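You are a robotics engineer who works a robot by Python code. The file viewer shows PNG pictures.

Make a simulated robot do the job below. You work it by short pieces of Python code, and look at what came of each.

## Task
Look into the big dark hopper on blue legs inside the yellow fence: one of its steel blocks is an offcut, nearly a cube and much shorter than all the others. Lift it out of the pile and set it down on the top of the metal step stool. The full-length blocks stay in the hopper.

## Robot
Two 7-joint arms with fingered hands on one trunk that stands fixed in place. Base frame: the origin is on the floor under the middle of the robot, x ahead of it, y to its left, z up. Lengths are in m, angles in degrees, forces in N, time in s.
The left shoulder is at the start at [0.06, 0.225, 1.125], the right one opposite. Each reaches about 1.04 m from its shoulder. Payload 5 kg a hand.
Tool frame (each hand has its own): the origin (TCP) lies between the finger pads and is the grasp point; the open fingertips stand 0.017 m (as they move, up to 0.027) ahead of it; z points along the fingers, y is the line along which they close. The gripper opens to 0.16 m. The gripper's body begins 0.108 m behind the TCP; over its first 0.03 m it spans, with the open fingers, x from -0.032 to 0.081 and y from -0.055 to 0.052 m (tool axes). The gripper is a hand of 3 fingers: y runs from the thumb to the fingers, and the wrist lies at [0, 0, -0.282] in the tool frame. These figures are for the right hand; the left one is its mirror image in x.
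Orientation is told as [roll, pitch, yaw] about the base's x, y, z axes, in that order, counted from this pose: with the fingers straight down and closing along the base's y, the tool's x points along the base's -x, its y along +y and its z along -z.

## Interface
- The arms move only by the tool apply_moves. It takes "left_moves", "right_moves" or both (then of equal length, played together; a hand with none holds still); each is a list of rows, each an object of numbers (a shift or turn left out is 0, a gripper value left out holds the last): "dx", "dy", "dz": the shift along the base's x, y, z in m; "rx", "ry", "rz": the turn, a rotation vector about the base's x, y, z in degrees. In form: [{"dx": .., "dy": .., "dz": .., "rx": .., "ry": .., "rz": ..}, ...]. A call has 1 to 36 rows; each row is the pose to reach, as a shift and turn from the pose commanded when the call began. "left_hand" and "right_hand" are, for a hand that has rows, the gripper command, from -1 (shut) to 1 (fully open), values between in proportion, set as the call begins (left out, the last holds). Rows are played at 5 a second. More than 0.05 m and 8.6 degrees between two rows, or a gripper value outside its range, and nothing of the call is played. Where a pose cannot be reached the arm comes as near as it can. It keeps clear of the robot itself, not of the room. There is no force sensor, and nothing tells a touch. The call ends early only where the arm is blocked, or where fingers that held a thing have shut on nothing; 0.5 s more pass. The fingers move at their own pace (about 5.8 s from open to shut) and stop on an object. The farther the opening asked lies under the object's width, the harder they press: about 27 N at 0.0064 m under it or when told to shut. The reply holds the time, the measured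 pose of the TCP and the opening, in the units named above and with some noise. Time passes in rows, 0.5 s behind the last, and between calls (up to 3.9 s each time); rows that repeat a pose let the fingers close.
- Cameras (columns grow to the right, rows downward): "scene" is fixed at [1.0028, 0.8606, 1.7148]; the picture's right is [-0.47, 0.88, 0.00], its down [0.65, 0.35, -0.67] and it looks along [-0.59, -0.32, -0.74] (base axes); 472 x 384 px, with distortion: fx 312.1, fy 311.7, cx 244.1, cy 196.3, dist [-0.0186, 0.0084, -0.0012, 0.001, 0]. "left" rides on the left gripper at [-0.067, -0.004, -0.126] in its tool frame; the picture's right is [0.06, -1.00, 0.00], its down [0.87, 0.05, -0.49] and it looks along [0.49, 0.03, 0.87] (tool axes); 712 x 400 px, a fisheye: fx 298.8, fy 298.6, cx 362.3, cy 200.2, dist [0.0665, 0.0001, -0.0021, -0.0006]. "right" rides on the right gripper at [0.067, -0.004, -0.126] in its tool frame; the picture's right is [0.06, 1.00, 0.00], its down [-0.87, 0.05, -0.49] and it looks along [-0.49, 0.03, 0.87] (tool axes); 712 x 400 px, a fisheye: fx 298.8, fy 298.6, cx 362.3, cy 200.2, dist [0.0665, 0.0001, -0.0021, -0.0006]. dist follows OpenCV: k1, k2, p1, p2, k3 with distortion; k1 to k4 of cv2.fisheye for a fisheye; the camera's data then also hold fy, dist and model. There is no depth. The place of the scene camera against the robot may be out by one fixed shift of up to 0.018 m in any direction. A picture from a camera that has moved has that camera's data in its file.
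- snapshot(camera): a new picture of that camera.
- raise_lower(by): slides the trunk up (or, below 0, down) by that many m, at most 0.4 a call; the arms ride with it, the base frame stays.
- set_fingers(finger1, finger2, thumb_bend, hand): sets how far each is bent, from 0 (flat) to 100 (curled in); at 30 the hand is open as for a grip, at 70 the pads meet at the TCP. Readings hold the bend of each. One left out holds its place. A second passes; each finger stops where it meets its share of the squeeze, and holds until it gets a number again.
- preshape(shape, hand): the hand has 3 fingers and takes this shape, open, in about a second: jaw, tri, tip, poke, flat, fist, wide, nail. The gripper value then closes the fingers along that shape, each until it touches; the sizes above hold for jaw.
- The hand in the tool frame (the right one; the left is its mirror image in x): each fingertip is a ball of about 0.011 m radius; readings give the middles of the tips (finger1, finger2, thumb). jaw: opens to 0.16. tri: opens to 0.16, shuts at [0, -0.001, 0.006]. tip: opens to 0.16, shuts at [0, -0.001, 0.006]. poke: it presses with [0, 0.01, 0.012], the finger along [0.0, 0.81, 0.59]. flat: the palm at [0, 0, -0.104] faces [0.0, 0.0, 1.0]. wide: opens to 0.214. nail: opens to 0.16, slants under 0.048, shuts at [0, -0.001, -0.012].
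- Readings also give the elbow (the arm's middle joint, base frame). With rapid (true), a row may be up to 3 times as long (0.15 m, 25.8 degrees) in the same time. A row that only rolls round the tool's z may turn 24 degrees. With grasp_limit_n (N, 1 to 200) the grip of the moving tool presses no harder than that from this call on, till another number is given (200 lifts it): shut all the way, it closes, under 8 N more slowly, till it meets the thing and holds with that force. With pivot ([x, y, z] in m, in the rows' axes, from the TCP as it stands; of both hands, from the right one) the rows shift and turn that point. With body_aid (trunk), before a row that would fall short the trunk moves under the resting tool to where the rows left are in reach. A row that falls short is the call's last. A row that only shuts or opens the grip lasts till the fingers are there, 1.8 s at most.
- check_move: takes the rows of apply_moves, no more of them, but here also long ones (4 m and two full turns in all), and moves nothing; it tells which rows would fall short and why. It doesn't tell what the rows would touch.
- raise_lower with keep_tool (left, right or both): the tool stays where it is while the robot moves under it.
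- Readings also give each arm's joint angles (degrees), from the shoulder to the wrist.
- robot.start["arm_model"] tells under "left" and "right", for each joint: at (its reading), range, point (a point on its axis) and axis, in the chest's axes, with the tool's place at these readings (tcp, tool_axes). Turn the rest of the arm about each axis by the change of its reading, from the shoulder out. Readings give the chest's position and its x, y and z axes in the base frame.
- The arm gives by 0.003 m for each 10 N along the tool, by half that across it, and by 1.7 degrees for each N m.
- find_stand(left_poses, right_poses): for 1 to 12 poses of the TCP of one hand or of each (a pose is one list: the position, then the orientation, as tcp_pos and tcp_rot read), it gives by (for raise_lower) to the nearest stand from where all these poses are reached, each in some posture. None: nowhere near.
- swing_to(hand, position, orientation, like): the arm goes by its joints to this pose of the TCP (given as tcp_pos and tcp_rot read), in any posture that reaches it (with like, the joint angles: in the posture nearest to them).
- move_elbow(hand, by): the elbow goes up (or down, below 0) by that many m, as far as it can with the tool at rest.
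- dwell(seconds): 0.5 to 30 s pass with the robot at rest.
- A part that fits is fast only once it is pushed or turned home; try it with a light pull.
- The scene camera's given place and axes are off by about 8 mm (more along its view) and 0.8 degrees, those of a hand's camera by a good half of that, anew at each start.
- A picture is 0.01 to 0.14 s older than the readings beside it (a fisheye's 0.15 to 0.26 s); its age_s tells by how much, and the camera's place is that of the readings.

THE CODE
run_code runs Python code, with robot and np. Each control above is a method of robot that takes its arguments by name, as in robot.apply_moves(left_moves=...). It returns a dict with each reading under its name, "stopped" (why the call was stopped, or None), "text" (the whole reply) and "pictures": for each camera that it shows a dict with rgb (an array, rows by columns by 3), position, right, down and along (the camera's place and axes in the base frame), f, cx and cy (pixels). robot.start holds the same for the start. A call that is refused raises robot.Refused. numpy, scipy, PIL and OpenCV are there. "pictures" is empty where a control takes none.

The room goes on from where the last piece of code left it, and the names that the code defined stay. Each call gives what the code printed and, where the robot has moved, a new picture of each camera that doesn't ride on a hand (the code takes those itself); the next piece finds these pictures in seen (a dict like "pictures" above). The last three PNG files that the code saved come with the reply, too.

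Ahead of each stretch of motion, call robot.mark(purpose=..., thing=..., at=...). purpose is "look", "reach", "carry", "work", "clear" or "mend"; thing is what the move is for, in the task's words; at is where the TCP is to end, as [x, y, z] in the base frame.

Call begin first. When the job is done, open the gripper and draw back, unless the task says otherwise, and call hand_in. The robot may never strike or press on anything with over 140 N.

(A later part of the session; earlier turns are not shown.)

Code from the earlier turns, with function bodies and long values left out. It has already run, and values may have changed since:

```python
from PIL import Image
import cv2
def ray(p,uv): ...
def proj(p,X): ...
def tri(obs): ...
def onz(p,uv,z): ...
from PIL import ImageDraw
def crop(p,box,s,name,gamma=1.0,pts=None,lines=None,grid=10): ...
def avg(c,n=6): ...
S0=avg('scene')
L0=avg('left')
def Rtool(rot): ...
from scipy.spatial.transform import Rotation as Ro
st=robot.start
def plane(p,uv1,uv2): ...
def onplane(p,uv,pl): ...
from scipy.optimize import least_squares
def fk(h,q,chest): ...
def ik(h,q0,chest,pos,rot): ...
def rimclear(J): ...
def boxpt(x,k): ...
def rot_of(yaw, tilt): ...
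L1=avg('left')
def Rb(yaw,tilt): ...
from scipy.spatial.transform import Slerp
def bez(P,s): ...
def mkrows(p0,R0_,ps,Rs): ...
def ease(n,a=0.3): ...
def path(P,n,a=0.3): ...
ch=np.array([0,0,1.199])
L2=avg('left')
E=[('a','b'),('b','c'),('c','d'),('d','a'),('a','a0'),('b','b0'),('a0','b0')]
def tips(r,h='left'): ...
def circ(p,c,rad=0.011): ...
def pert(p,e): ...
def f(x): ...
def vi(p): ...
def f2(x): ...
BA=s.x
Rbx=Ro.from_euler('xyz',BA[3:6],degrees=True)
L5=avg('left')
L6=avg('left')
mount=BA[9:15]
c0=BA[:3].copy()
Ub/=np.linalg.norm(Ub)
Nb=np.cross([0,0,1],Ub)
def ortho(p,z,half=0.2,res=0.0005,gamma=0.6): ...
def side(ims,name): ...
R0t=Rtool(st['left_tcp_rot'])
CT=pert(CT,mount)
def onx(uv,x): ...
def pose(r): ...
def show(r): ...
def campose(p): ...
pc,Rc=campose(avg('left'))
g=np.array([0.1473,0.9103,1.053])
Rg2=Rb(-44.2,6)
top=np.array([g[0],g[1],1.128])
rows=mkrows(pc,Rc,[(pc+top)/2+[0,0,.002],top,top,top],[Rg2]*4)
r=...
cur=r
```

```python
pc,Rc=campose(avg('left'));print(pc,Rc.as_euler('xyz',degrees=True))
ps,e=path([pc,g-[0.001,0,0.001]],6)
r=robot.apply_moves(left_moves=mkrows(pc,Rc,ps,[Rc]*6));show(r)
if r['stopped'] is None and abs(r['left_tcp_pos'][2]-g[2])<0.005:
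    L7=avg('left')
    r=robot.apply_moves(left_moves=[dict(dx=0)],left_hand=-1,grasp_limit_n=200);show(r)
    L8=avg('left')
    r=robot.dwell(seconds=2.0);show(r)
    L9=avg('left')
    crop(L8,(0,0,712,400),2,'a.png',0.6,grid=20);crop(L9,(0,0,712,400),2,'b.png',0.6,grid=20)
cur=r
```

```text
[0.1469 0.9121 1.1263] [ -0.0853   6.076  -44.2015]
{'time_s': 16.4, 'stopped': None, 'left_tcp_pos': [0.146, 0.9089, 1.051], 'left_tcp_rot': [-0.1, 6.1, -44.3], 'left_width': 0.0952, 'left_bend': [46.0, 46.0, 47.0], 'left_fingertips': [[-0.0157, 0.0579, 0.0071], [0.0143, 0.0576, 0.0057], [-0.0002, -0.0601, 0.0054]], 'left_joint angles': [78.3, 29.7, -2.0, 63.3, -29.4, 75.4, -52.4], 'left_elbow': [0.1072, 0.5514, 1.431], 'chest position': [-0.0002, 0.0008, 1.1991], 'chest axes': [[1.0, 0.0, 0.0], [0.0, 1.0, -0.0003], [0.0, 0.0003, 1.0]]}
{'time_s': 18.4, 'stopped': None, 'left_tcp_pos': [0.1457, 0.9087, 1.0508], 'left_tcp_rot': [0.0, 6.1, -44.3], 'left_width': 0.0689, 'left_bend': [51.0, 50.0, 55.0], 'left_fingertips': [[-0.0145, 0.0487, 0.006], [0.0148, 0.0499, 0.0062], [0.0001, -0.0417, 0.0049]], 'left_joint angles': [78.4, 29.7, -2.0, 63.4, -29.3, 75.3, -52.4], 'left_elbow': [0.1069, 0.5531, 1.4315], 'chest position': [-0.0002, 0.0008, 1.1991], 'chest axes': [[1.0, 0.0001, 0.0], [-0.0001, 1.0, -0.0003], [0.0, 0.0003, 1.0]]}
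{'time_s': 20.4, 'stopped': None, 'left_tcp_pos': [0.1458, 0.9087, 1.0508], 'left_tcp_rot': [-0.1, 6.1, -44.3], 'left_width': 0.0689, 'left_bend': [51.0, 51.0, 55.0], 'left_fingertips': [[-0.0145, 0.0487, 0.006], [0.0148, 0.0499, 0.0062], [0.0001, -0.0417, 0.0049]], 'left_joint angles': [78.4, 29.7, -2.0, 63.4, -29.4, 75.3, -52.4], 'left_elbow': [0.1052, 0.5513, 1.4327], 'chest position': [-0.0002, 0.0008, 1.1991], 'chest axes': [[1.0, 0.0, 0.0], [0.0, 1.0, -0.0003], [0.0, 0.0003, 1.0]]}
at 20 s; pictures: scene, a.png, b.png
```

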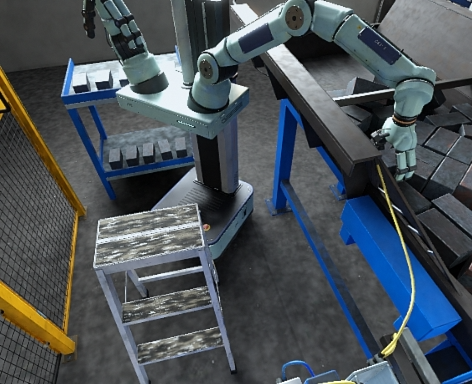

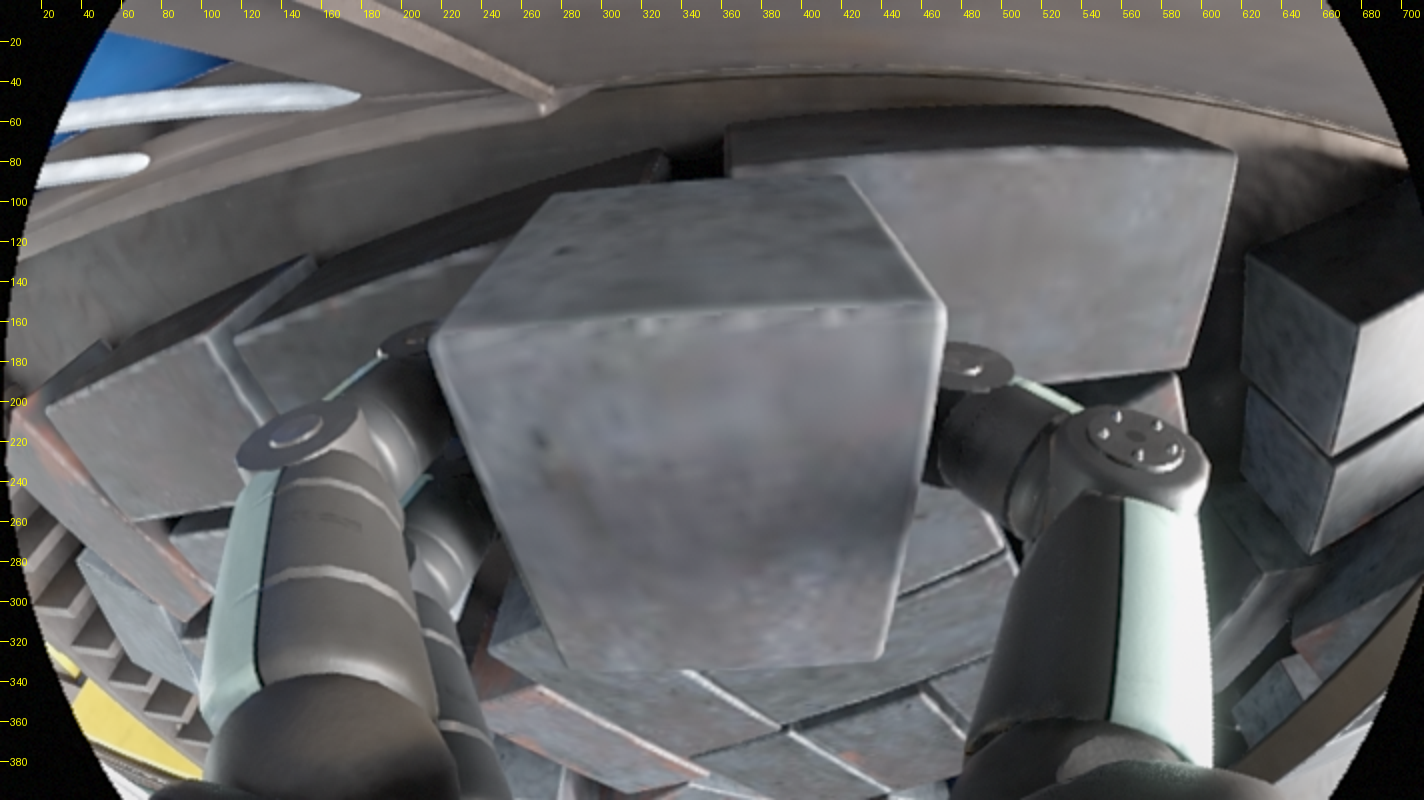

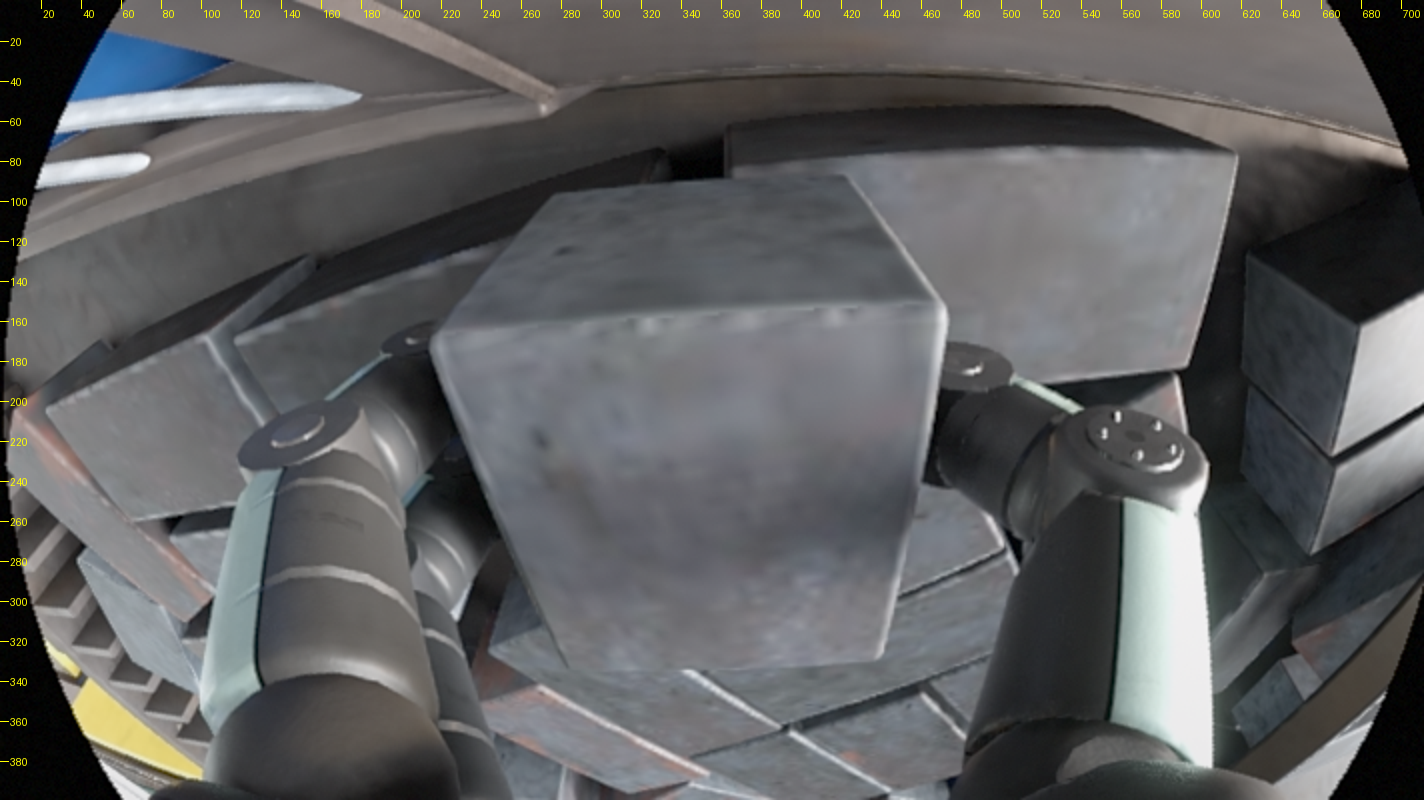

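```python
gp,gR=campose(L9)
robot.mark(purpose='mend',thing='the offcut steel block',at=[float(v) for v in gp+[0,0,0.014]])
r=robot.apply_moves(left_moves=[dict(dz=z) for z in [0.002,0.004,0.006,0.008,0.010,0.012,0.014]]);show(r);cur=r
seq=[robot.snapshot(camera='left')['pictures']['left'] for i in range(12)]
for p in seq[::3]: print(campose(p)[0])
L10=seq[-1]
crop(L10,(0,0,712,400),2,'a.png',0.6,grid=20)
```

```text
{'time_s': 22.3, 'stopped': None, 'left_tcp_pos': [0.1456, 0.9102, 1.0641], 'left_tcp_rot': [-0.2, 5.9, -44.2], 'left_width': 0.0681, 'left_bend': [51.0, 51.0, 55.0], 'left_fingertips': [[-0.0151, 0.0482, 0.0063], [0.0151, 0.0485, 0.006], [-0.0002, -0.0432, 0.0049]], 'left_joint angles': [78.1, 29.1, -2.3, 62.0, -30.0, 77.9, -53.7], 'left_elbow': [0.105, 0.5516, 1.4345], 'chest position': [-0.0006, 0.0022, 1.2001], 'chest axes': [[1.0, 0.0001, -0.0002], [-0.0001, 1.0, -0.0016], [0.0002, 0.0016, 1.0]]}
[0.1454 0.9111 1.0634]
[0.1454 0.9111 1.0634]
[0.1454 0.9111 1.0634]
[0.1454 0.9111 1.0634]
at 22 s; pictures: scene, a.png
```

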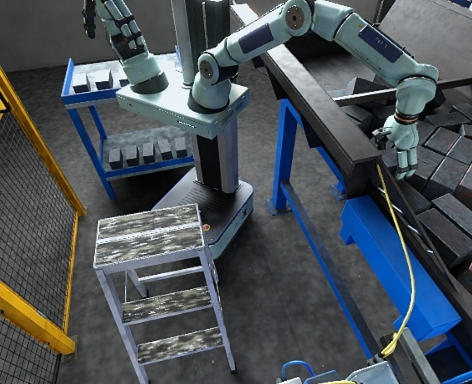

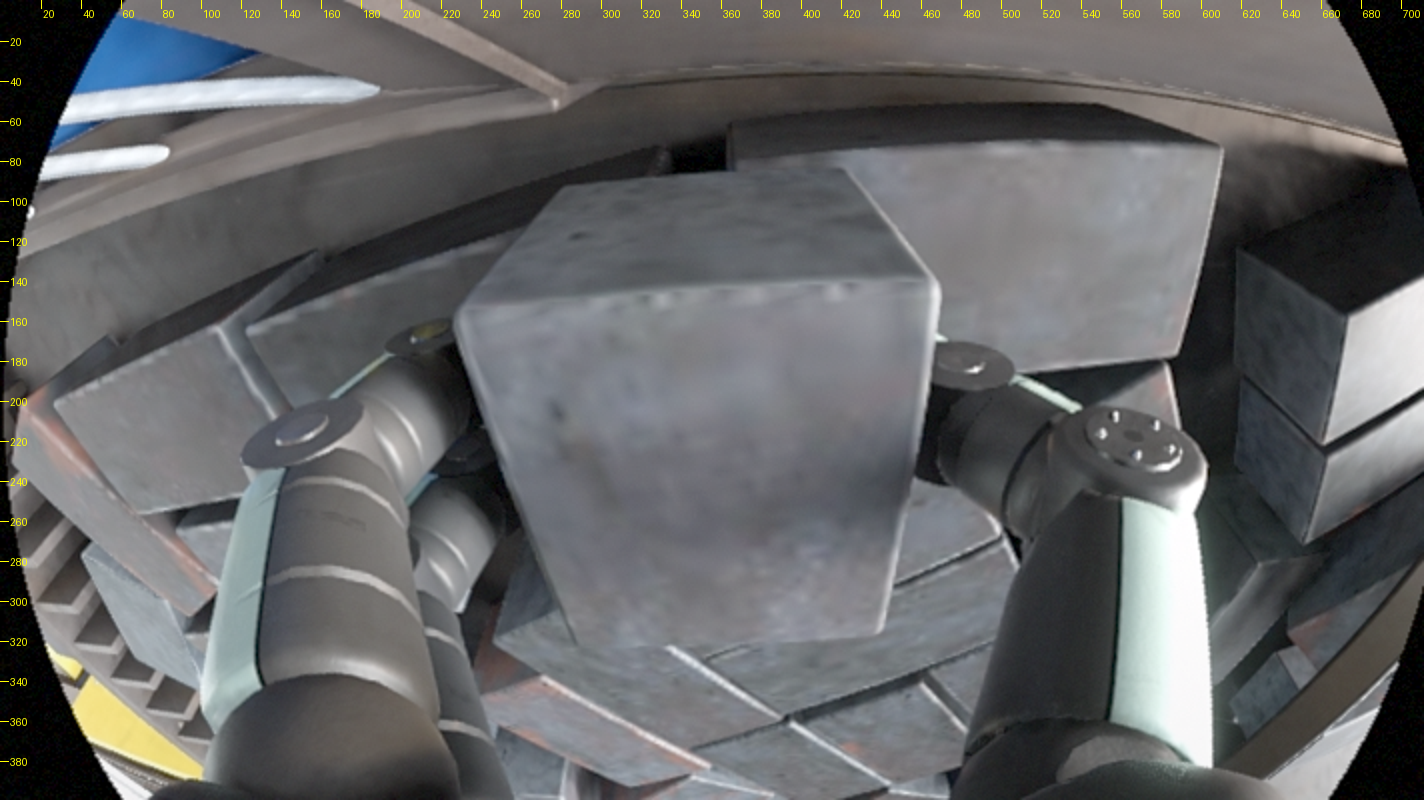

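```python
pc,Rc=campose(avg('left'));print(pc)
def UN(u,n,z=0): return u*Ub+n*Nb+np.array([0,0,z])
e=ease(14,0.25)
ps=[pc+UN(-0.139*x,-0.012*min(1,(x*0.139/0.03))**0.8,0.002*x) for x in e]
rows=mkrows(pc,Rc,ps,[Rc]*len(ps))
print(robot.check_move(left_moves=rows)['text'])
q=np.array(cur['left_joint angles'])
q,er=ik('left',q,ch,ps[-1],Rc.as_euler('xyz',degrees=True));print(np.round(q),rimclear(fk('left',q,ch)[0])-.045)
robot.mark(purpose='mend',thing='the offcut steel block',at=[float(v) for v in ps[-1]])
r=robot.apply_moves(left_moves=rows);show(r);cur=r
L11=avg('left');S11=avg('scene')
crop(L11,(0,0,712,400),2,'a.png',0.6,grid=20)
ortho(pert(L11,mount),1.0245,half=0.3,res=0.0006).save('b.png')
```

```text
[0.1454 0.9111 1.0634]
every row is in reach
left fingertips at the last pose, as now bent (base frame): [[0.102, 0.826, 1.058], [0.08, 0.847, 1.061], [0.027, 0.771, 1.061]]
[ 84.  12.  -4.  93. -21.  60. -55.] 0.08514653828416045
{'time_s': 25.3, 'stopped': None, 'left_tcp_pos': [0.062, 0.8052, 1.0639], 'left_tcp_rot': [0.0, 5.9, -44.6], 'left_width': 0.068, 'left_bend': [50.0, 50.0, 56.0], 'left_fingertips': [[-0.0153, 0.0506, 0.007], [0.0144, 0.0505, 0.0074], [0.0004, -0.0402, 0.0049]], 'left_joint angles': [84.2, 12.2, -3.8, 93.1, -21.5, 59.3, -54.7], 'left_elbow': [0.0683, 0.4706, 1.517], 'chest position': [-0.0003, 0.0022, 1.2001], 'chest axes': [[1.0, 0.0, -0.0005], [0.0, 1.0, -0.0016], [0.0005, 0.0016, 1.0]]}
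at 25 s; pictures: scene, a.png, b.png
```

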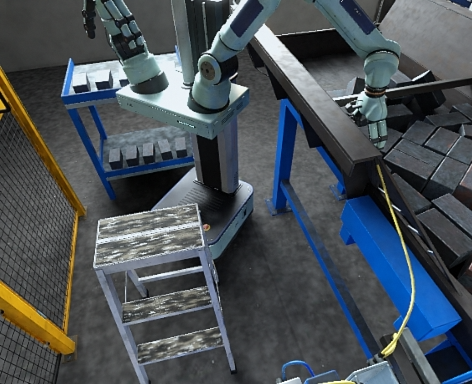

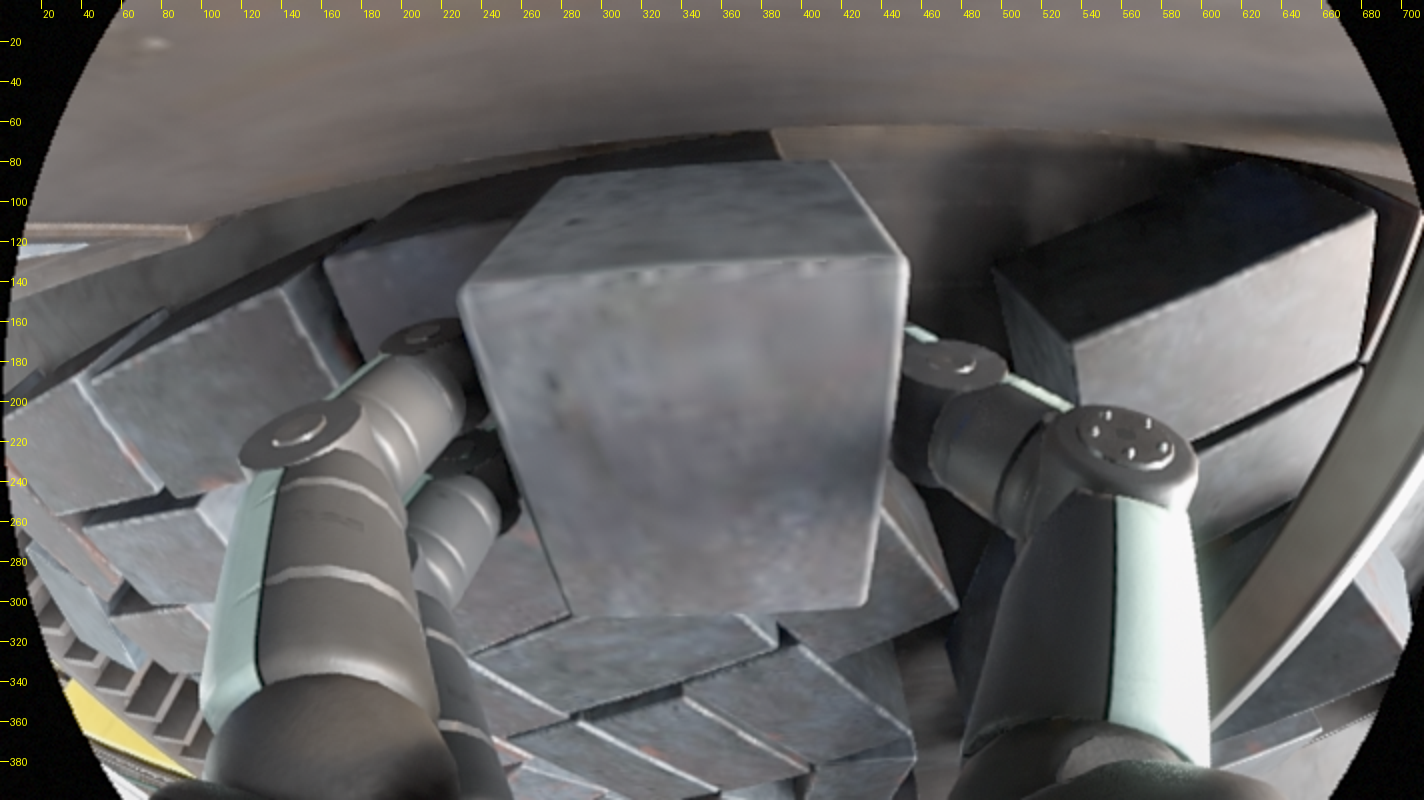

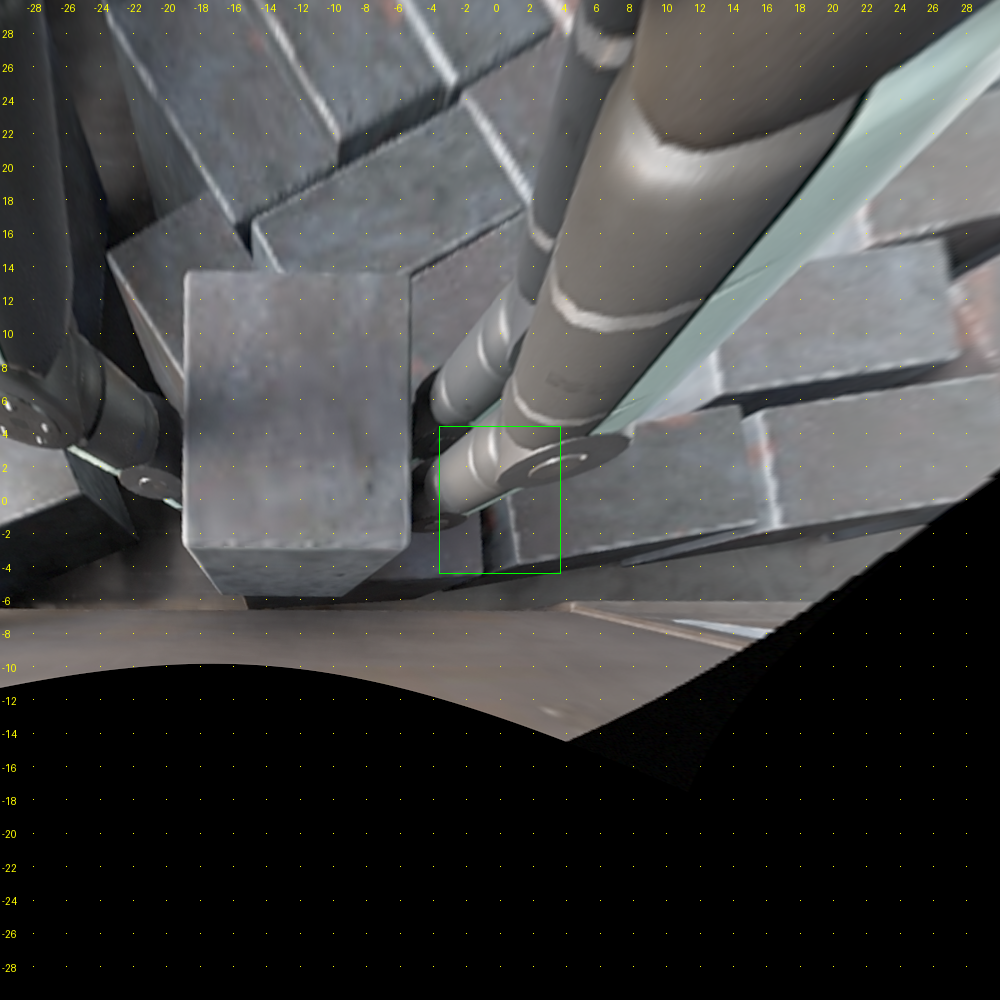

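```python
pc,Rc=campose(L11)
robot.mark(purpose='mend',thing='the offcut steel block',at=[float(v) for v in pc+UN(-0.0065,0)])
r=robot.apply_moves(left_moves=mkrows(pc,Rc,[pc+UN(-0.0035,0),pc+UN(-0.0065,0)],[Rc]*2));show(r);cur=r
L12=avg('left')
ortho(pert(L12,mount),1.0245,half=0.3,res=0.0006).save('b.png')
def un(X): return np.array([(X-c0)@Ub,(X-c0)@Nb,X[2]])
for uv in [(279,87),(416,79),(285,87),(390,79),(228,142),(454,127),(433,302),(284,308)]:
    print(uv,un(onz(pert(L11,mount),uv,1.0245)),un(onz(pert(L11,mount),uv,1.0975)))
crop(L12,(200,40,500,320),4,'a.png',0.6)
```

```text
{'time_s': 26.1, 'stopped': None, 'left_tcp_pos': [0.0577, 0.7992, 1.0641], 'left_tcp_rot': [-0.1, 5.9, -44.4], 'left_width': 0.068, 'left_bend': [50.0, 50.0, 56.0], 'left_fingertips': [[-0.0153, 0.0506, 0.007], [0.0144, 0.0505, 0.0074], [0.0004, -0.0402, 0.0049]], 'left_joint angles': [84.5, 11.5, -4.0, 94.3, -21.2, 58.7, -55.0], 'left_elbow': [0.0702, 0.4668, 1.5191], 'chest position': [-0.0004, 0.0022, 1.2001], 'chest axes': [[1.0, 0.0, -0.0004], [0.0, 1.0, -0.0016], [0.0004, 0.0016, 1.0]]}
(279, 87) [-0.0944 -0.0585  1.0245] [-0.1156 -0.0738  1.0975]
(416, 79) [-0.1678 -0.0569  1.0245] [-0.1554 -0.0729  1.0975]
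(285, 87) [-0.0977 -0.0581  1.0245] [-0.1174 -0.0736  1.0975]
(390, 79) [-0.154  -0.0575  1.0245] [-0.1479 -0.0732  1.0975]
(228, 142) [-0.0558 -0.0299  1.0245] [-0.0947 -0.0582  1.0975]
(454, 127) [-0.1904 -0.0284  1.0245] [-0.1677 -0.0574  1.0975]
(433, 302) [-0.1902  0.1368  1.0245] [-0.1676  0.0322  1.0975]
(284, 308) [-0.0524  0.1361  1.0245] [-0.0928  0.0318  1.0975]
at 26 s; pictures: scene, b.png, a.png
```

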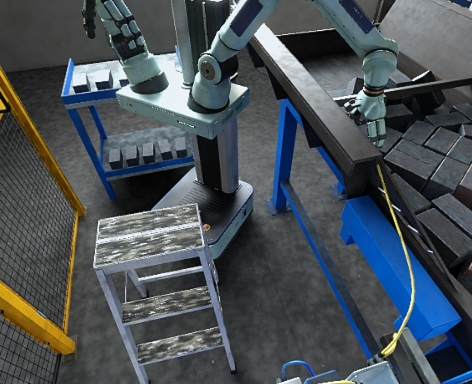

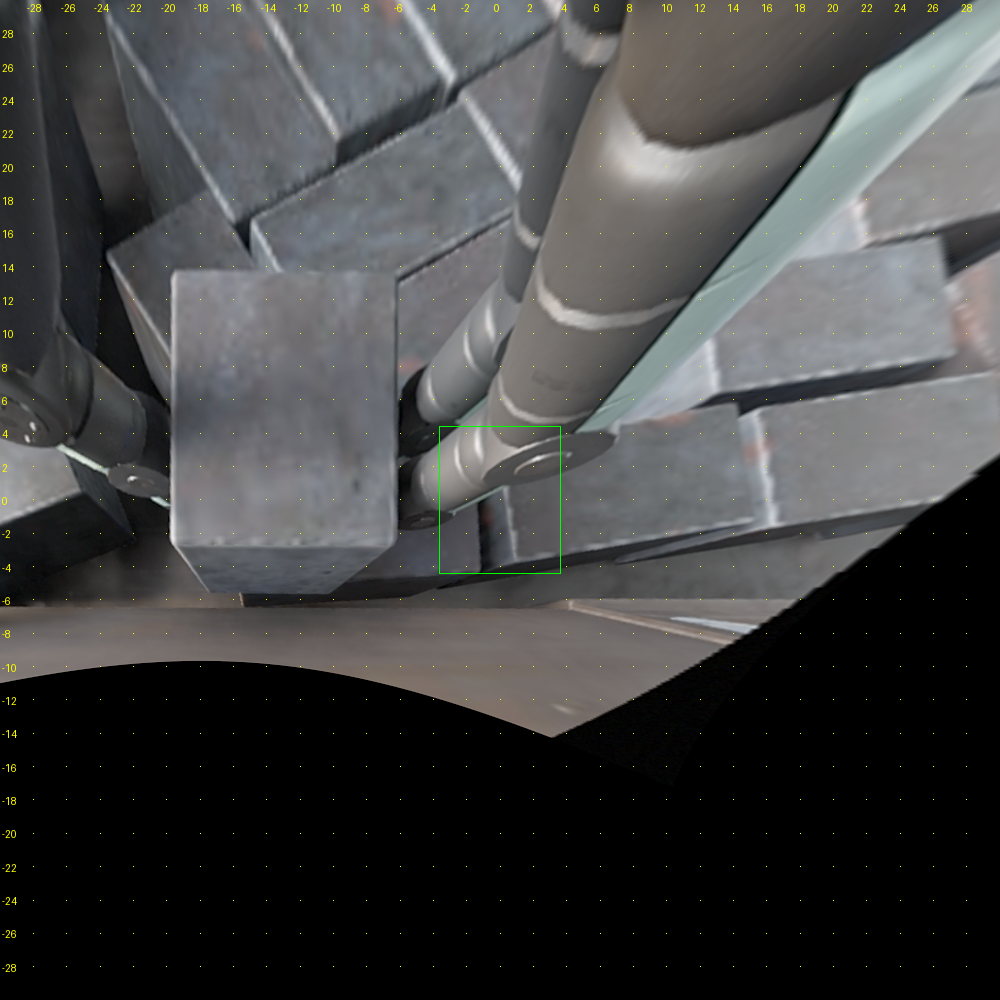

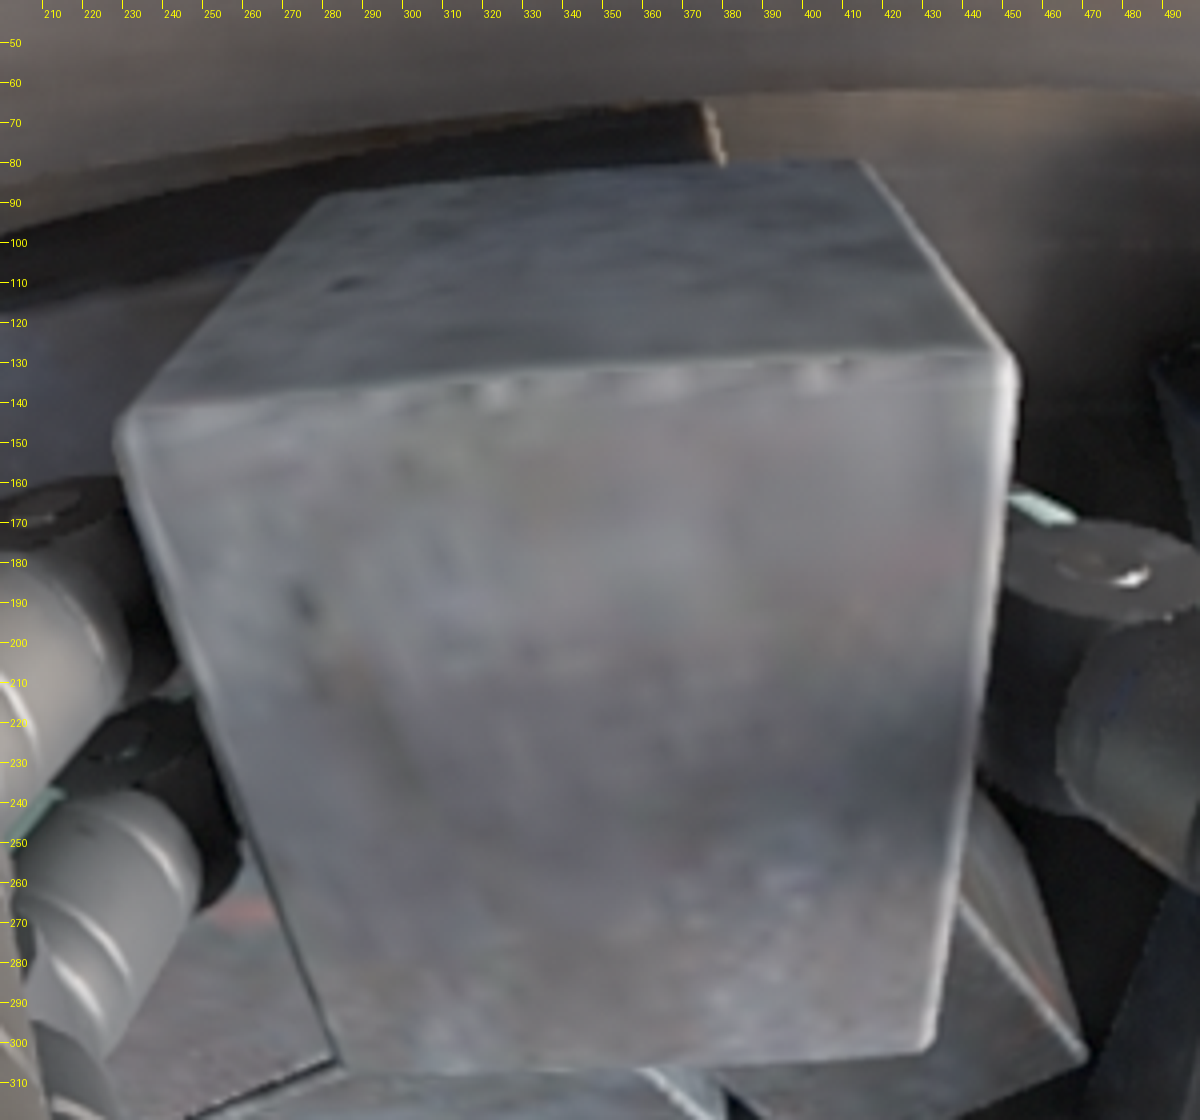

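```python
def Rfrom(ty,tz):
    tx=np.cross(ty,tz);return Ro.from_matrix(np.stack([tx,ty,tz],1)@np.diag([-1,1,-1.]))
Z=np.array([0,0,1.]);rho=np.radians(20)
tz=np.sin(rho)*Ub-np.cos(rho)*Z;ty=-np.cos(rho)*Ub-np.sin(rho)*Z
Rh=Rfrom(ty,tz);Rpre=Rfrom(-ty,tz);print(Rh.as_euler('xyz',degrees=True),Rpre.as_euler('xyz',degrees=True))
c00=c0*[1,1,0]
pc,Rc=campose(L12);print(un(pc))
hov=c00+UN(-0.135,-0.008,1.158)
zs=[1.0641,1.070,1.088,1.112,1.135,1.151,1.158];fr=[0,0,0.05,0.25,0.55,0.83,1]
sl=Slerp([0,1],Ro.concatenate([Rc,Rpre]))
ps=[np.r_[(pc+(hov-pc)*f_)[:2],z] for z,f_ in zip(zs,fr)];ps[0]=pc;Rs=[sl(f_) for f_ in fr]
rows1=mkrows(pc,Rc,ps,Rs)
ang=180*ease(10,0.2)
rows_chk=rows1+mkrows(pc,Rc,[hov]*10,[Ro.from_rotvec(-tz*a,degrees=True)*Rpre for a in ang])+mkrows(pc,Rc,[c00+UN(-0.1335,-0.013,1.0325)],[Rh])
ck=robot.check_move(left_moves=rows_chk);print(ck['text'])
q=np.array(cur['left_joint angles'])
for p,R in list(zip(ps,Rs))+[(hov,Ro.from_rotvec(-tz*a,degrees=True)*Rpre) for a in ang]+[(c00+UN(-0.1335,-0.013,1.0325),Rh)]:
    q,er=ik('left',q,ch,p,R.as_euler('xyz',degrees=True));print(np.round(q),round(er,1),round(rimclear(fk('left',q,ch)[0])-.045,3))
if ck['text'].startswith('every row'):
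    robot.mark(purpose='mend',thing='the offcut steel block',at=[float(v) for v in hov])
    r=robot.apply_moves(left_moves=rows1[:1],left_hand=0.375);show(r)
    if r['left_width']>0.085:
        pc,Rc=campose(avg('left',2));print(un(pc))
        r=robot.apply_moves(left_moves=rows1[1:] if r['stopped'] is None else mkrows(pc,Rc,ps[2:],Rs[2:]));show(r)
        if r['stopped'] is None and r['left_tcp_pos'][2]>1.15:
            tzc=Rtool(r['left_tcp_rot'])[:,2]
            r=robot.apply_moves(left_moves=[dict(rx=float(-tzc[0]*a),ry=float(-tzc[1]*a),rz=float(-tzc[2]*a)) for a in ang]);show(r)
    cur=r
    L13=avg('left');S13=avg('scene')
    crop(L13,(0,0,712,400),2,'a.png',0.6,grid=20)
    ortho(pert(L13,mount),1.0245,half=0.3,res=0.0006).save('b.png')
```

```text
[-20.       0.     135.7779] [ 20.       0.     -44.2221]
[-0.1414 -0.0106  1.0655]
left hand would fall short: row 17, 18 (row 17: joint 7 at its end (1 is at the shoulder); short by 0.0 m and 29.0 degrees; another posture of the arm reaches the last pose; with body_aid the robot looks for a place from which the rows are in reach)
left fingertips at the last pose, as now bent (base frame): [[0.018, 0.779, 1.009], [0.04, 0.758, 1.009], [0.088, 0.829, 1.042]]
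[ 85.  12.  -4.  93. -21.  59. -55.] 0.0 0.086
[ 85.  12.  -4.  93. -21.  60. -55.] 0.0 0.086
[ 85.  10.  -4.  92. -21.  62. -57.] 0.0 0.089
[ 87.   8.  -4.  93. -15.  62. -63.] 0.0 0.094
[ 90.   5.  -4.  94.  -6.  61. -70.] 0.0 0.098
[ 93.   3.  -5.  95.   3.  61. -78.] 0.0 0.101
[ 94.   3.  -6.  96.   9.  61. -83.] 0.0 0.102
[ 94.   3.  -6.  96.   9.  61. -78.] 0.0 0.102
[ 93.   3.  -7.  96.   9.  61. -61.] 0.0 0.102
[ 93.   3.  -7.  96.   9.  61. -38.] 0.0 0.102
[ 92.   3.  -8.  96.   9.  61. -16.] 0.0 0.102
[91.  3. -9. 96.  9. 61.  7.] 0.0 0.102
[ 90.   3. -10.  96.   9.  61.  29.] 0.0 0.102
[ 90.   3. -10.  96.   9.  61.  52.] 0.0 0.102
[ 89.   3. -11.  96.   9.  61.  74.] 0.0 0.102
[ 88.   3. -12.  96.   9.  61.  91.] 0.0 0.102
[ 88.   3. -12.  96.   9.  61.  96.] 0.0 0.102
[ 90.  11.  -9. 105.  24.  43.  90.] 0.0 0.085
at 26 s; pictures: scene
```

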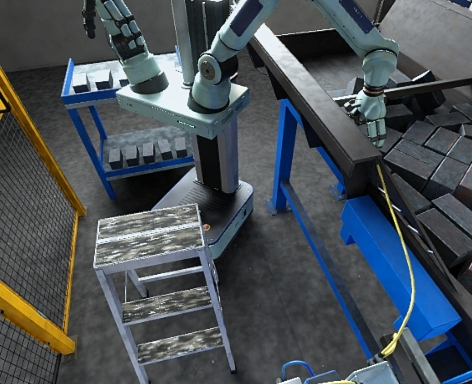

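```python
def unwrap(rows):
    prev=np.zeros(3);out=[]
    for w in rows:
        v=np.array([w['rx'],w['ry'],w['rz']]);n=np.linalg.norm(v)
        if n>1e-6:
            v2=v*(n-360)/n
            if np.linalg.norm(v2-prev)<np.linalg.norm(v-prev): v=v2
        prev=v;out.append(dict(w,rx=float(v[0]),ry=float(v[1]),rz=float(v[2])))
    return out
ck=robot.check_move(left_moves=unwrap(rows_chk));print(ck['text'])
if ck['text'].startswith('every row'):
    robot.mark(purpose='mend',thing='the offcut steel block',at=[float(v) for v in hov])
    r=robot.apply_moves(left_moves=[dict(dx=0)],left_hand=0.375);show(r)
    if r['left_width']>0.085:
        pc,Rc=campose(avg('left',2));print(un(pc))
        r=robot.apply_moves(left_moves=rows1[1:] if r['stopped'] is None else mkrows(pc,Rc,ps[2:],Rs[2:]));show(r)
        if r['stopped'] is None and r['left_tcp_pos'][2]>1.15:
            tzc=Rtool(r['left_tcp_rot'])[:,2]
            r=robot.apply_moves(left_moves=[dict(rx=float(-tzc[0]*a),ry=float(-tzc[1]*a),rz=float(-tzc[2]*a)) for a in ang]);show(r)
    cur=r
    L13=avg('left');S13=avg('scene')
    crop(L13,(0,0,712,400),2,'a.png',0.6,grid=20)
    ortho(pert(L13,mount),1.0245,half=0.3,res=0.0006).save('b.png')
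```

```text
every row is in reach
left fingertips at the last pose, as now bent (base frame): [[0.018, 0.779, 1.009], [0.04, 0.758, 1.009], [0.088, 0.829, 1.042]]
{'time_s': 28.0, 'stopped': None, 'left_tcp_pos': [0.0543, 0.7963, 1.0655], 'left_tcp_rot': [-0.1, 6.0, -44.3], 'left_width': 0.1155, 'left_bend': [41.0, 41.0, 41.0], 'left_fingertips': [[-0.0153, 0.0676, 0.0073], [0.0144, 0.0678, 0.0057], [-0.0006, -0.0672, 0.0045]], 'left_joint angles': [84.7, 11.4, -4.1, 94.6, -21.0, 58.5, -55.1], 'left_elbow': [0.0677, 0.464, 1.5232], 'chest position': [0.0003, 0.0007, 1.1995], 'chest axes': [[1.0, 0.0, 0.0], [0.0, 1.0, -0.0002], [0.0, 0.0002, 1.0]]}
[-0.1452 -0.011   1.0662]
{'time_s': 29.7, 'stopped': None, 'left_tcp_pos': [0.0564, 0.8036, 1.1589], 'left_tcp_rot': [19.9, 0.1, -44.2], 'left_width': 0.1117, 'left_bend': [42.0, 42.0, 42.0], 'left_fingertips': [[-0.0155, 0.0658, 0.0057], [0.0152, 0.0658, 0.0069], [-0.0006, -0.0672, 0.0045]], 'left_joint angles': [93.8, 2.0, -6.3, 96.8, 8.7, 60.4, -83.3], 'left_elbow': [0.0508, 0.4128, 1.5554], 'chest position': [0.0004, 0.0007, 1.1995], 'chest axes': [[1.0, 0.0, -0.0001], [0.0, 1.0, -0.0002], [0.0001, 0.0002, 1.0]]}
{'time_s': 32.4, 'stopped': None, 'left_tcp_pos': [0.0564, 0.8037, 1.1589], 'left_tcp_rot': [-19.9, 0.0, 136.1], 'left_width': 0.1117, 'left_bend': [42.0, 42.0, 42.0], 'left_fingertips': [[-0.0155, 0.0658, 0.0057], [0.0152, 0.0658, 0.0069], [-0.0006, -0.0672, 0.0045]], 'left_joint angles': [84.3, 2.1, -16.1, 96.7, 9.1, 60.7, 96.4], 'left_elbow': [0.0533, 0.4127, 1.5572], 'chest position': [0.0003, 0.0007, 1.1995], 'chest axes': [[1.0, 0.0, 0.0], [0.0, 1.0, -0.0002], [0.0, 0.0002, 1.0]]}
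at 32 s; pictures: scene, a.png, b.png
```

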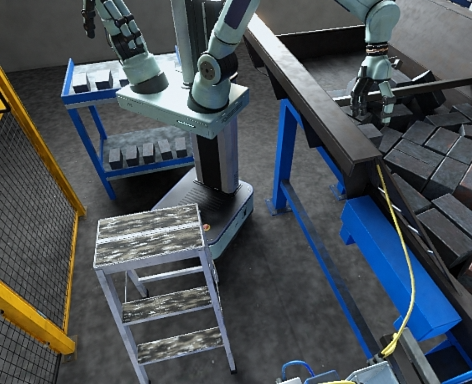

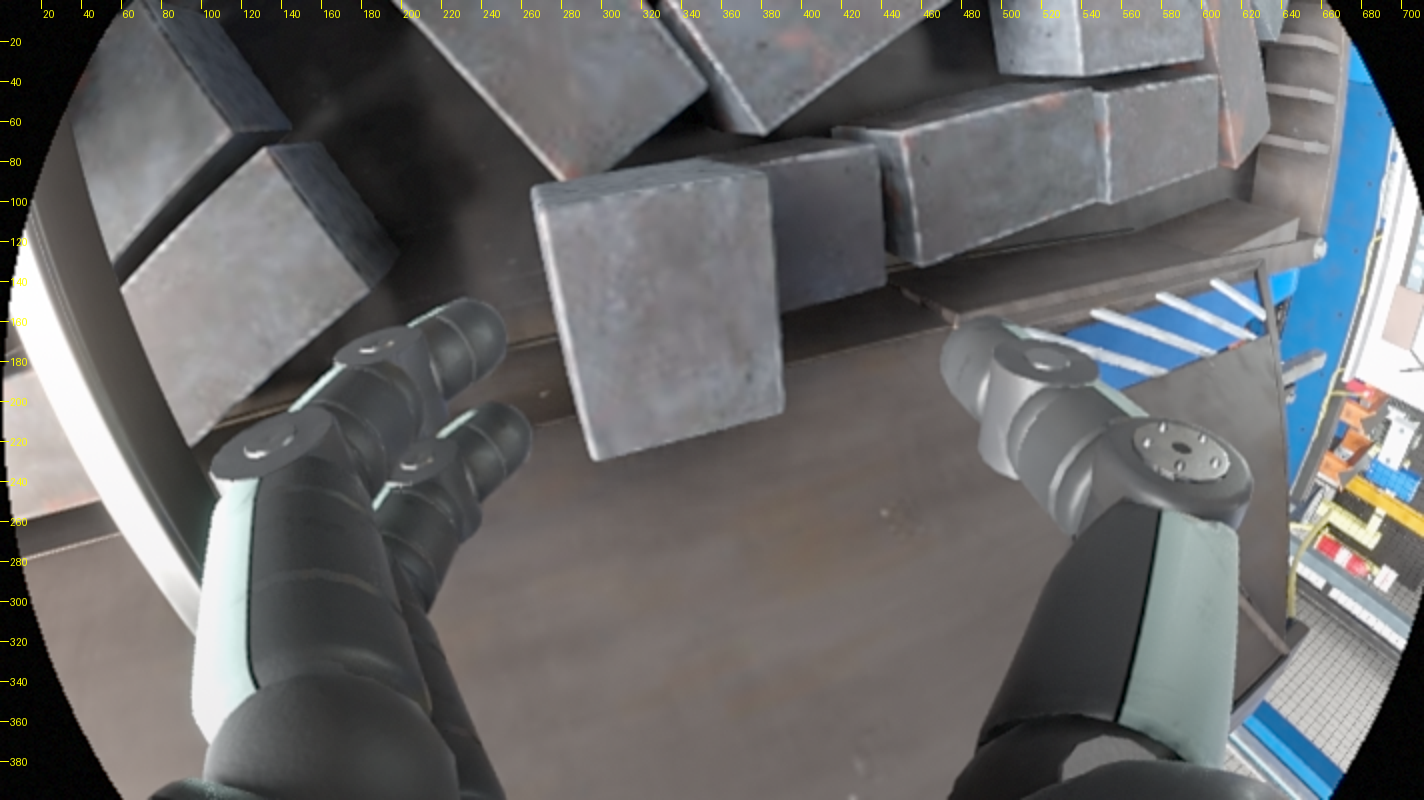

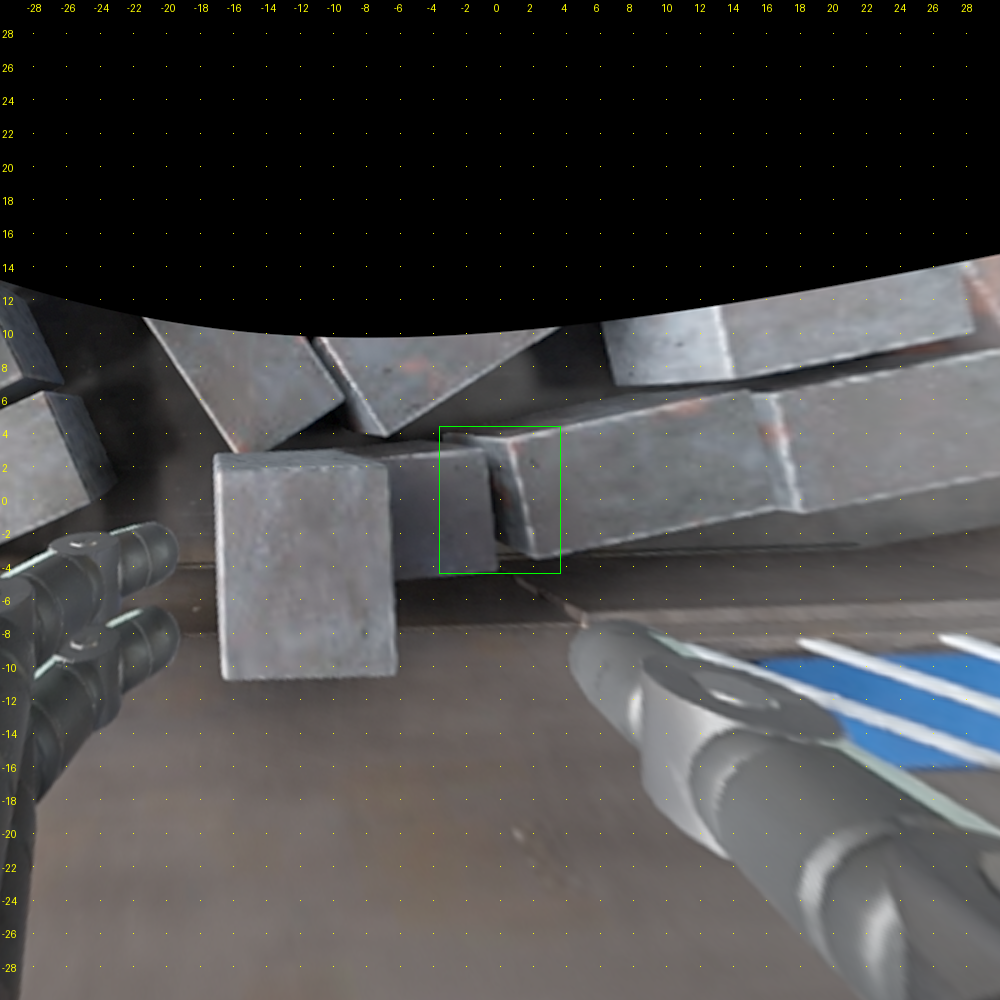

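```python
crop(L13,(240,50,470,250),6,'a.png',0.7)
def fitbox(obsl,x0,dims=(0.0726,0.0879,0.0732),level=0.5):
    def ff(x):
        xx=np.r_[x,dims]
        o=np.concatenate([proj(pert(p,mount),boxpt(xx,k))[0]-uv for p,k,uv in obsl])
        return np.r_[o,x[3:5]/level]
    s=least_squares(ff,x0,x_scale=[.001]*3+[.1]*3);return np.r_[s.x,dims],s.fun
x0=np.r_[c00+UN(-0.1385,-0.013,1.061),0,0,45.8]
o12=[(L12,'a0',(279,88)),(L12,'b0',(416,79)),(L12,'a',(226,142)),(L12,'b',(455,126)),(L12,'c',(433,302)),(L12,'d',(285,308))]
o13=[(L13,'c',(267,103)),(L13,'d',(383.5,86)),(L13,'a',(392.5,206)),(L13,'b',(295.5,231)),(L13,'c0',(265,92.5))]
for o in [o12,o13,o12+o13]:
    x,fu=fitbox(o,x0);print(un(x[:3]),x[3:6],np.abs(fu).max())
B2=x
for a,b in [((226,142),(392.5,206)),((455,126),(295.5,231)),((433,302),(267,103)),((285,308),(383.5,86))]:
    X,e=tri([(pert(L12,mount),a),(pert(L13,mount),b)]);print(un(X),e)
X,e=tri([(pert(L11,mount),(537,171)),(pert(L13,mount),(184,143))]);print('neighbour corner',un(X),e)
X,e=tri([(pert(L11,mount),(162,128)),(pert(L13,mount),(443,143))]);print('A corner',un(X),e)
```

```text
[-0.1386 -0.0127  1.0617] [ 0.4514 -0.0501 45.4647] 1.203878505655041
[-0.1349 -0.0131  1.0652] [-0.5205 -0.3591 47.5538] 1.1248014702432272
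[-0.138  -0.0133  1.0627] [ 0.1533  0.5246 45.7711] 7.559314778534997
[-0.0987 -0.0571  1.0985] [array([-10.4,   2.4]), array([-4.6, -0.3])]
[-0.1719 -0.0582  1.1027] [array([-6. ,  1.6]), array([-2.2,  1.5])]
[-0.1738  0.0303  1.0992] [array([-1.7,  0.3]), array([-1.3,  0.5])]
[-0.1007  0.0316  1.0984] [array([-2.3,  0.7]), array([-1.9, -0.1])]
neighbour corner [-0.2462  0.0008  1.0307] [array([-2.9,  0.8]), array([-1.8,  1.6])]
A corner [-0.0027 -0.0439  1.0195] [array([-6.4,  1.5]), array([-4. , -0.8])]
at 32 s; pictures: a.png
```

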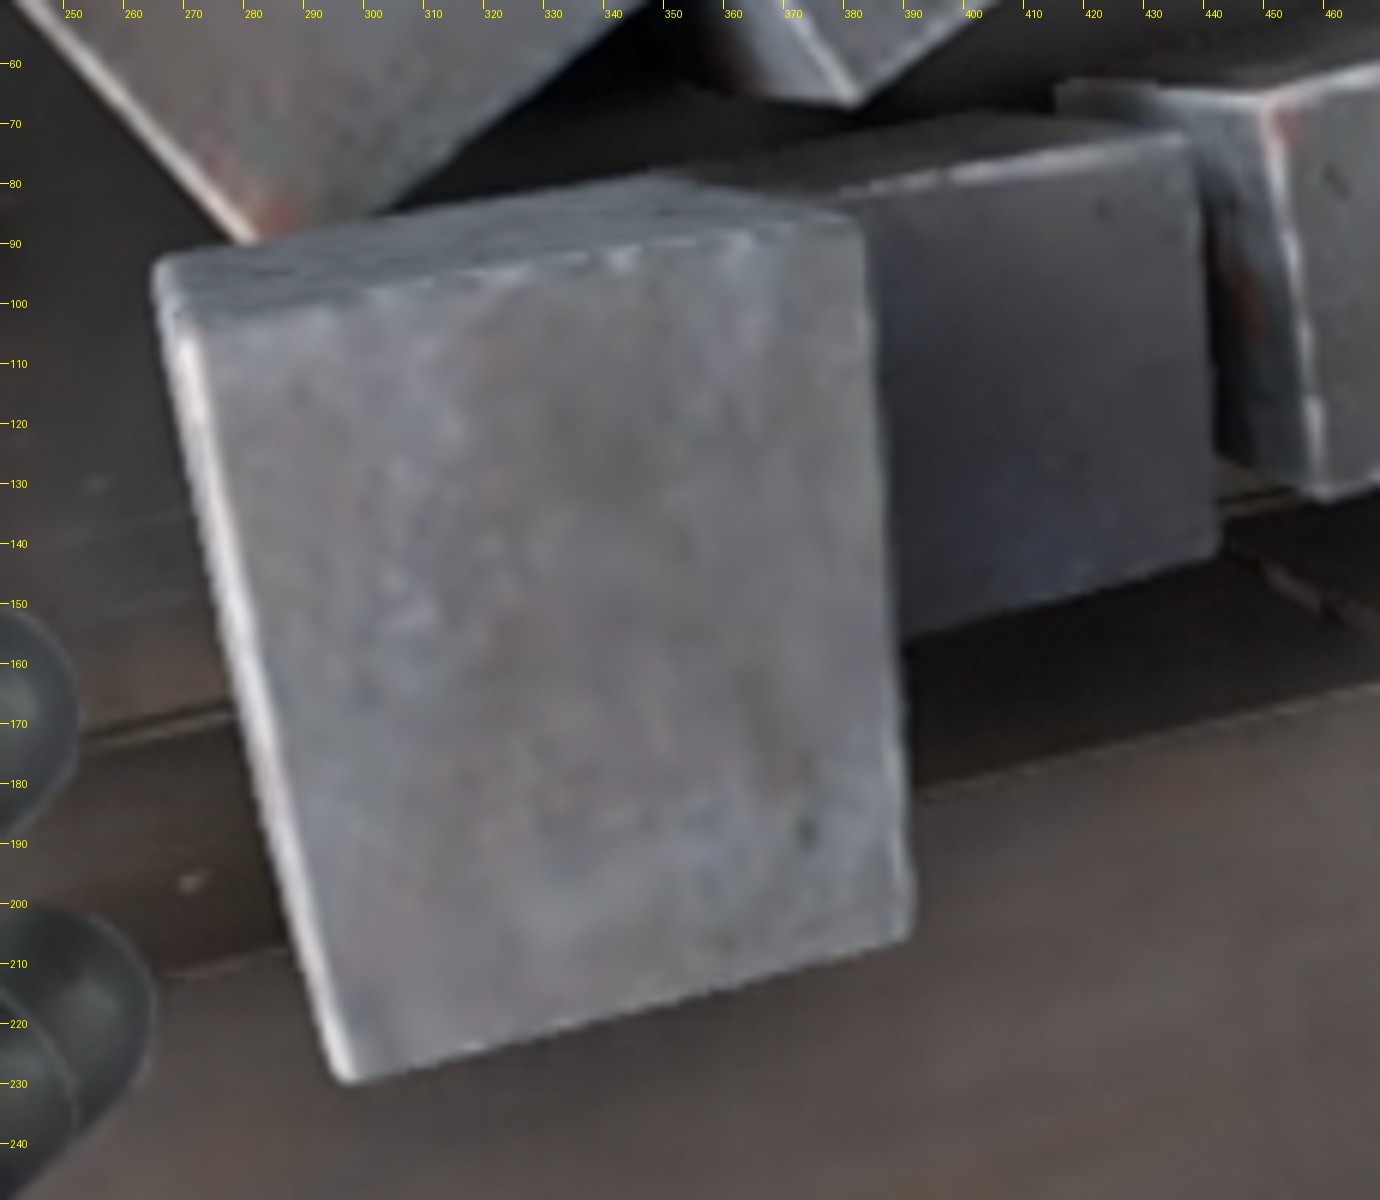

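```python
pc,Rc=campose(L13);print(un(pc),Rc.as_euler('xyz',degrees=True))
Rh2=Ro.from_euler('xyz',[-20,0,136.3],degrees=True)
g=c00+UN(-0.132,-0.013,1.0325)
ps,e=path([pc,c00+UN(-0.142,-0.013,1.12),c00+UN(-0.142,-0.013,1.06),g],11)
sl=Slerp([0,1],Ro.concatenate([Rc,Rh2]))
robot.mark(purpose='reach',thing='the offcut steel block',at=[float(v) for v in g])
r=robot.apply_moves(left_moves=mkrows(pc,Rc,ps,[sl(min(1,x)) for x in e]));show(r);cur=r
print([un(t) for t in tips(r)],un(pose(r)[0]))
L14=avg('left');S14=avg('scene')
E2=[('a','b'),('b','c'),('c','d'),('d','a'),('c','c0'),('d','d0'),('c0','d0')]
crop(L14,(0,0,712,400),2,'a.png',0.6,grid=20,lines=[proj(pert(L14,mount),np.linspace(boxpt(B2,a),boxpt(B2,b),8)) for a,b in E2])
crop(S14,(300,50,440,190),8,'c.png',0.6)
```

```text
[-0.1405 -0.0103  1.1588] [-19.874    0.0006 136.2677]
{'time_s': 34.9, 'stopped': None, 'left_tcp_pos': [0.0642, 0.807, 1.031], 'left_tcp_rot': [-19.8, -0.1, 136.0], 'left_width': 0.1117, 'left_bend': [42.0, 42.0, 42.0], 'left_fingertips': [[-0.0155, 0.0658, 0.0057], [0.0152, 0.0658, 0.0069], [-0.0006, -0.0672, 0.0045]], 'left_joint angles': [84.4, 11.9, -15.7, 104.3, 26.1, 43.6, 88.4], 'left_elbow': [0.0621, 0.4673, 1.5209], 'chest position': [0.0004, 0.0007, 1.1995], 'chest axes': [[1.0, 0.0, -0.0001], [0.0, 1.0, -0.0001], [0.0001, 0.0001, 1.0]]}
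[array([-0.1914,  0.0028,  1.0034]), array([-0.1909, -0.0279,  1.0022]), array([-0.0666, -0.0117,  1.0495])] [-0.1314 -0.0125  1.031 ]
at 35 s; pictures: scene, a.png, c.png
```

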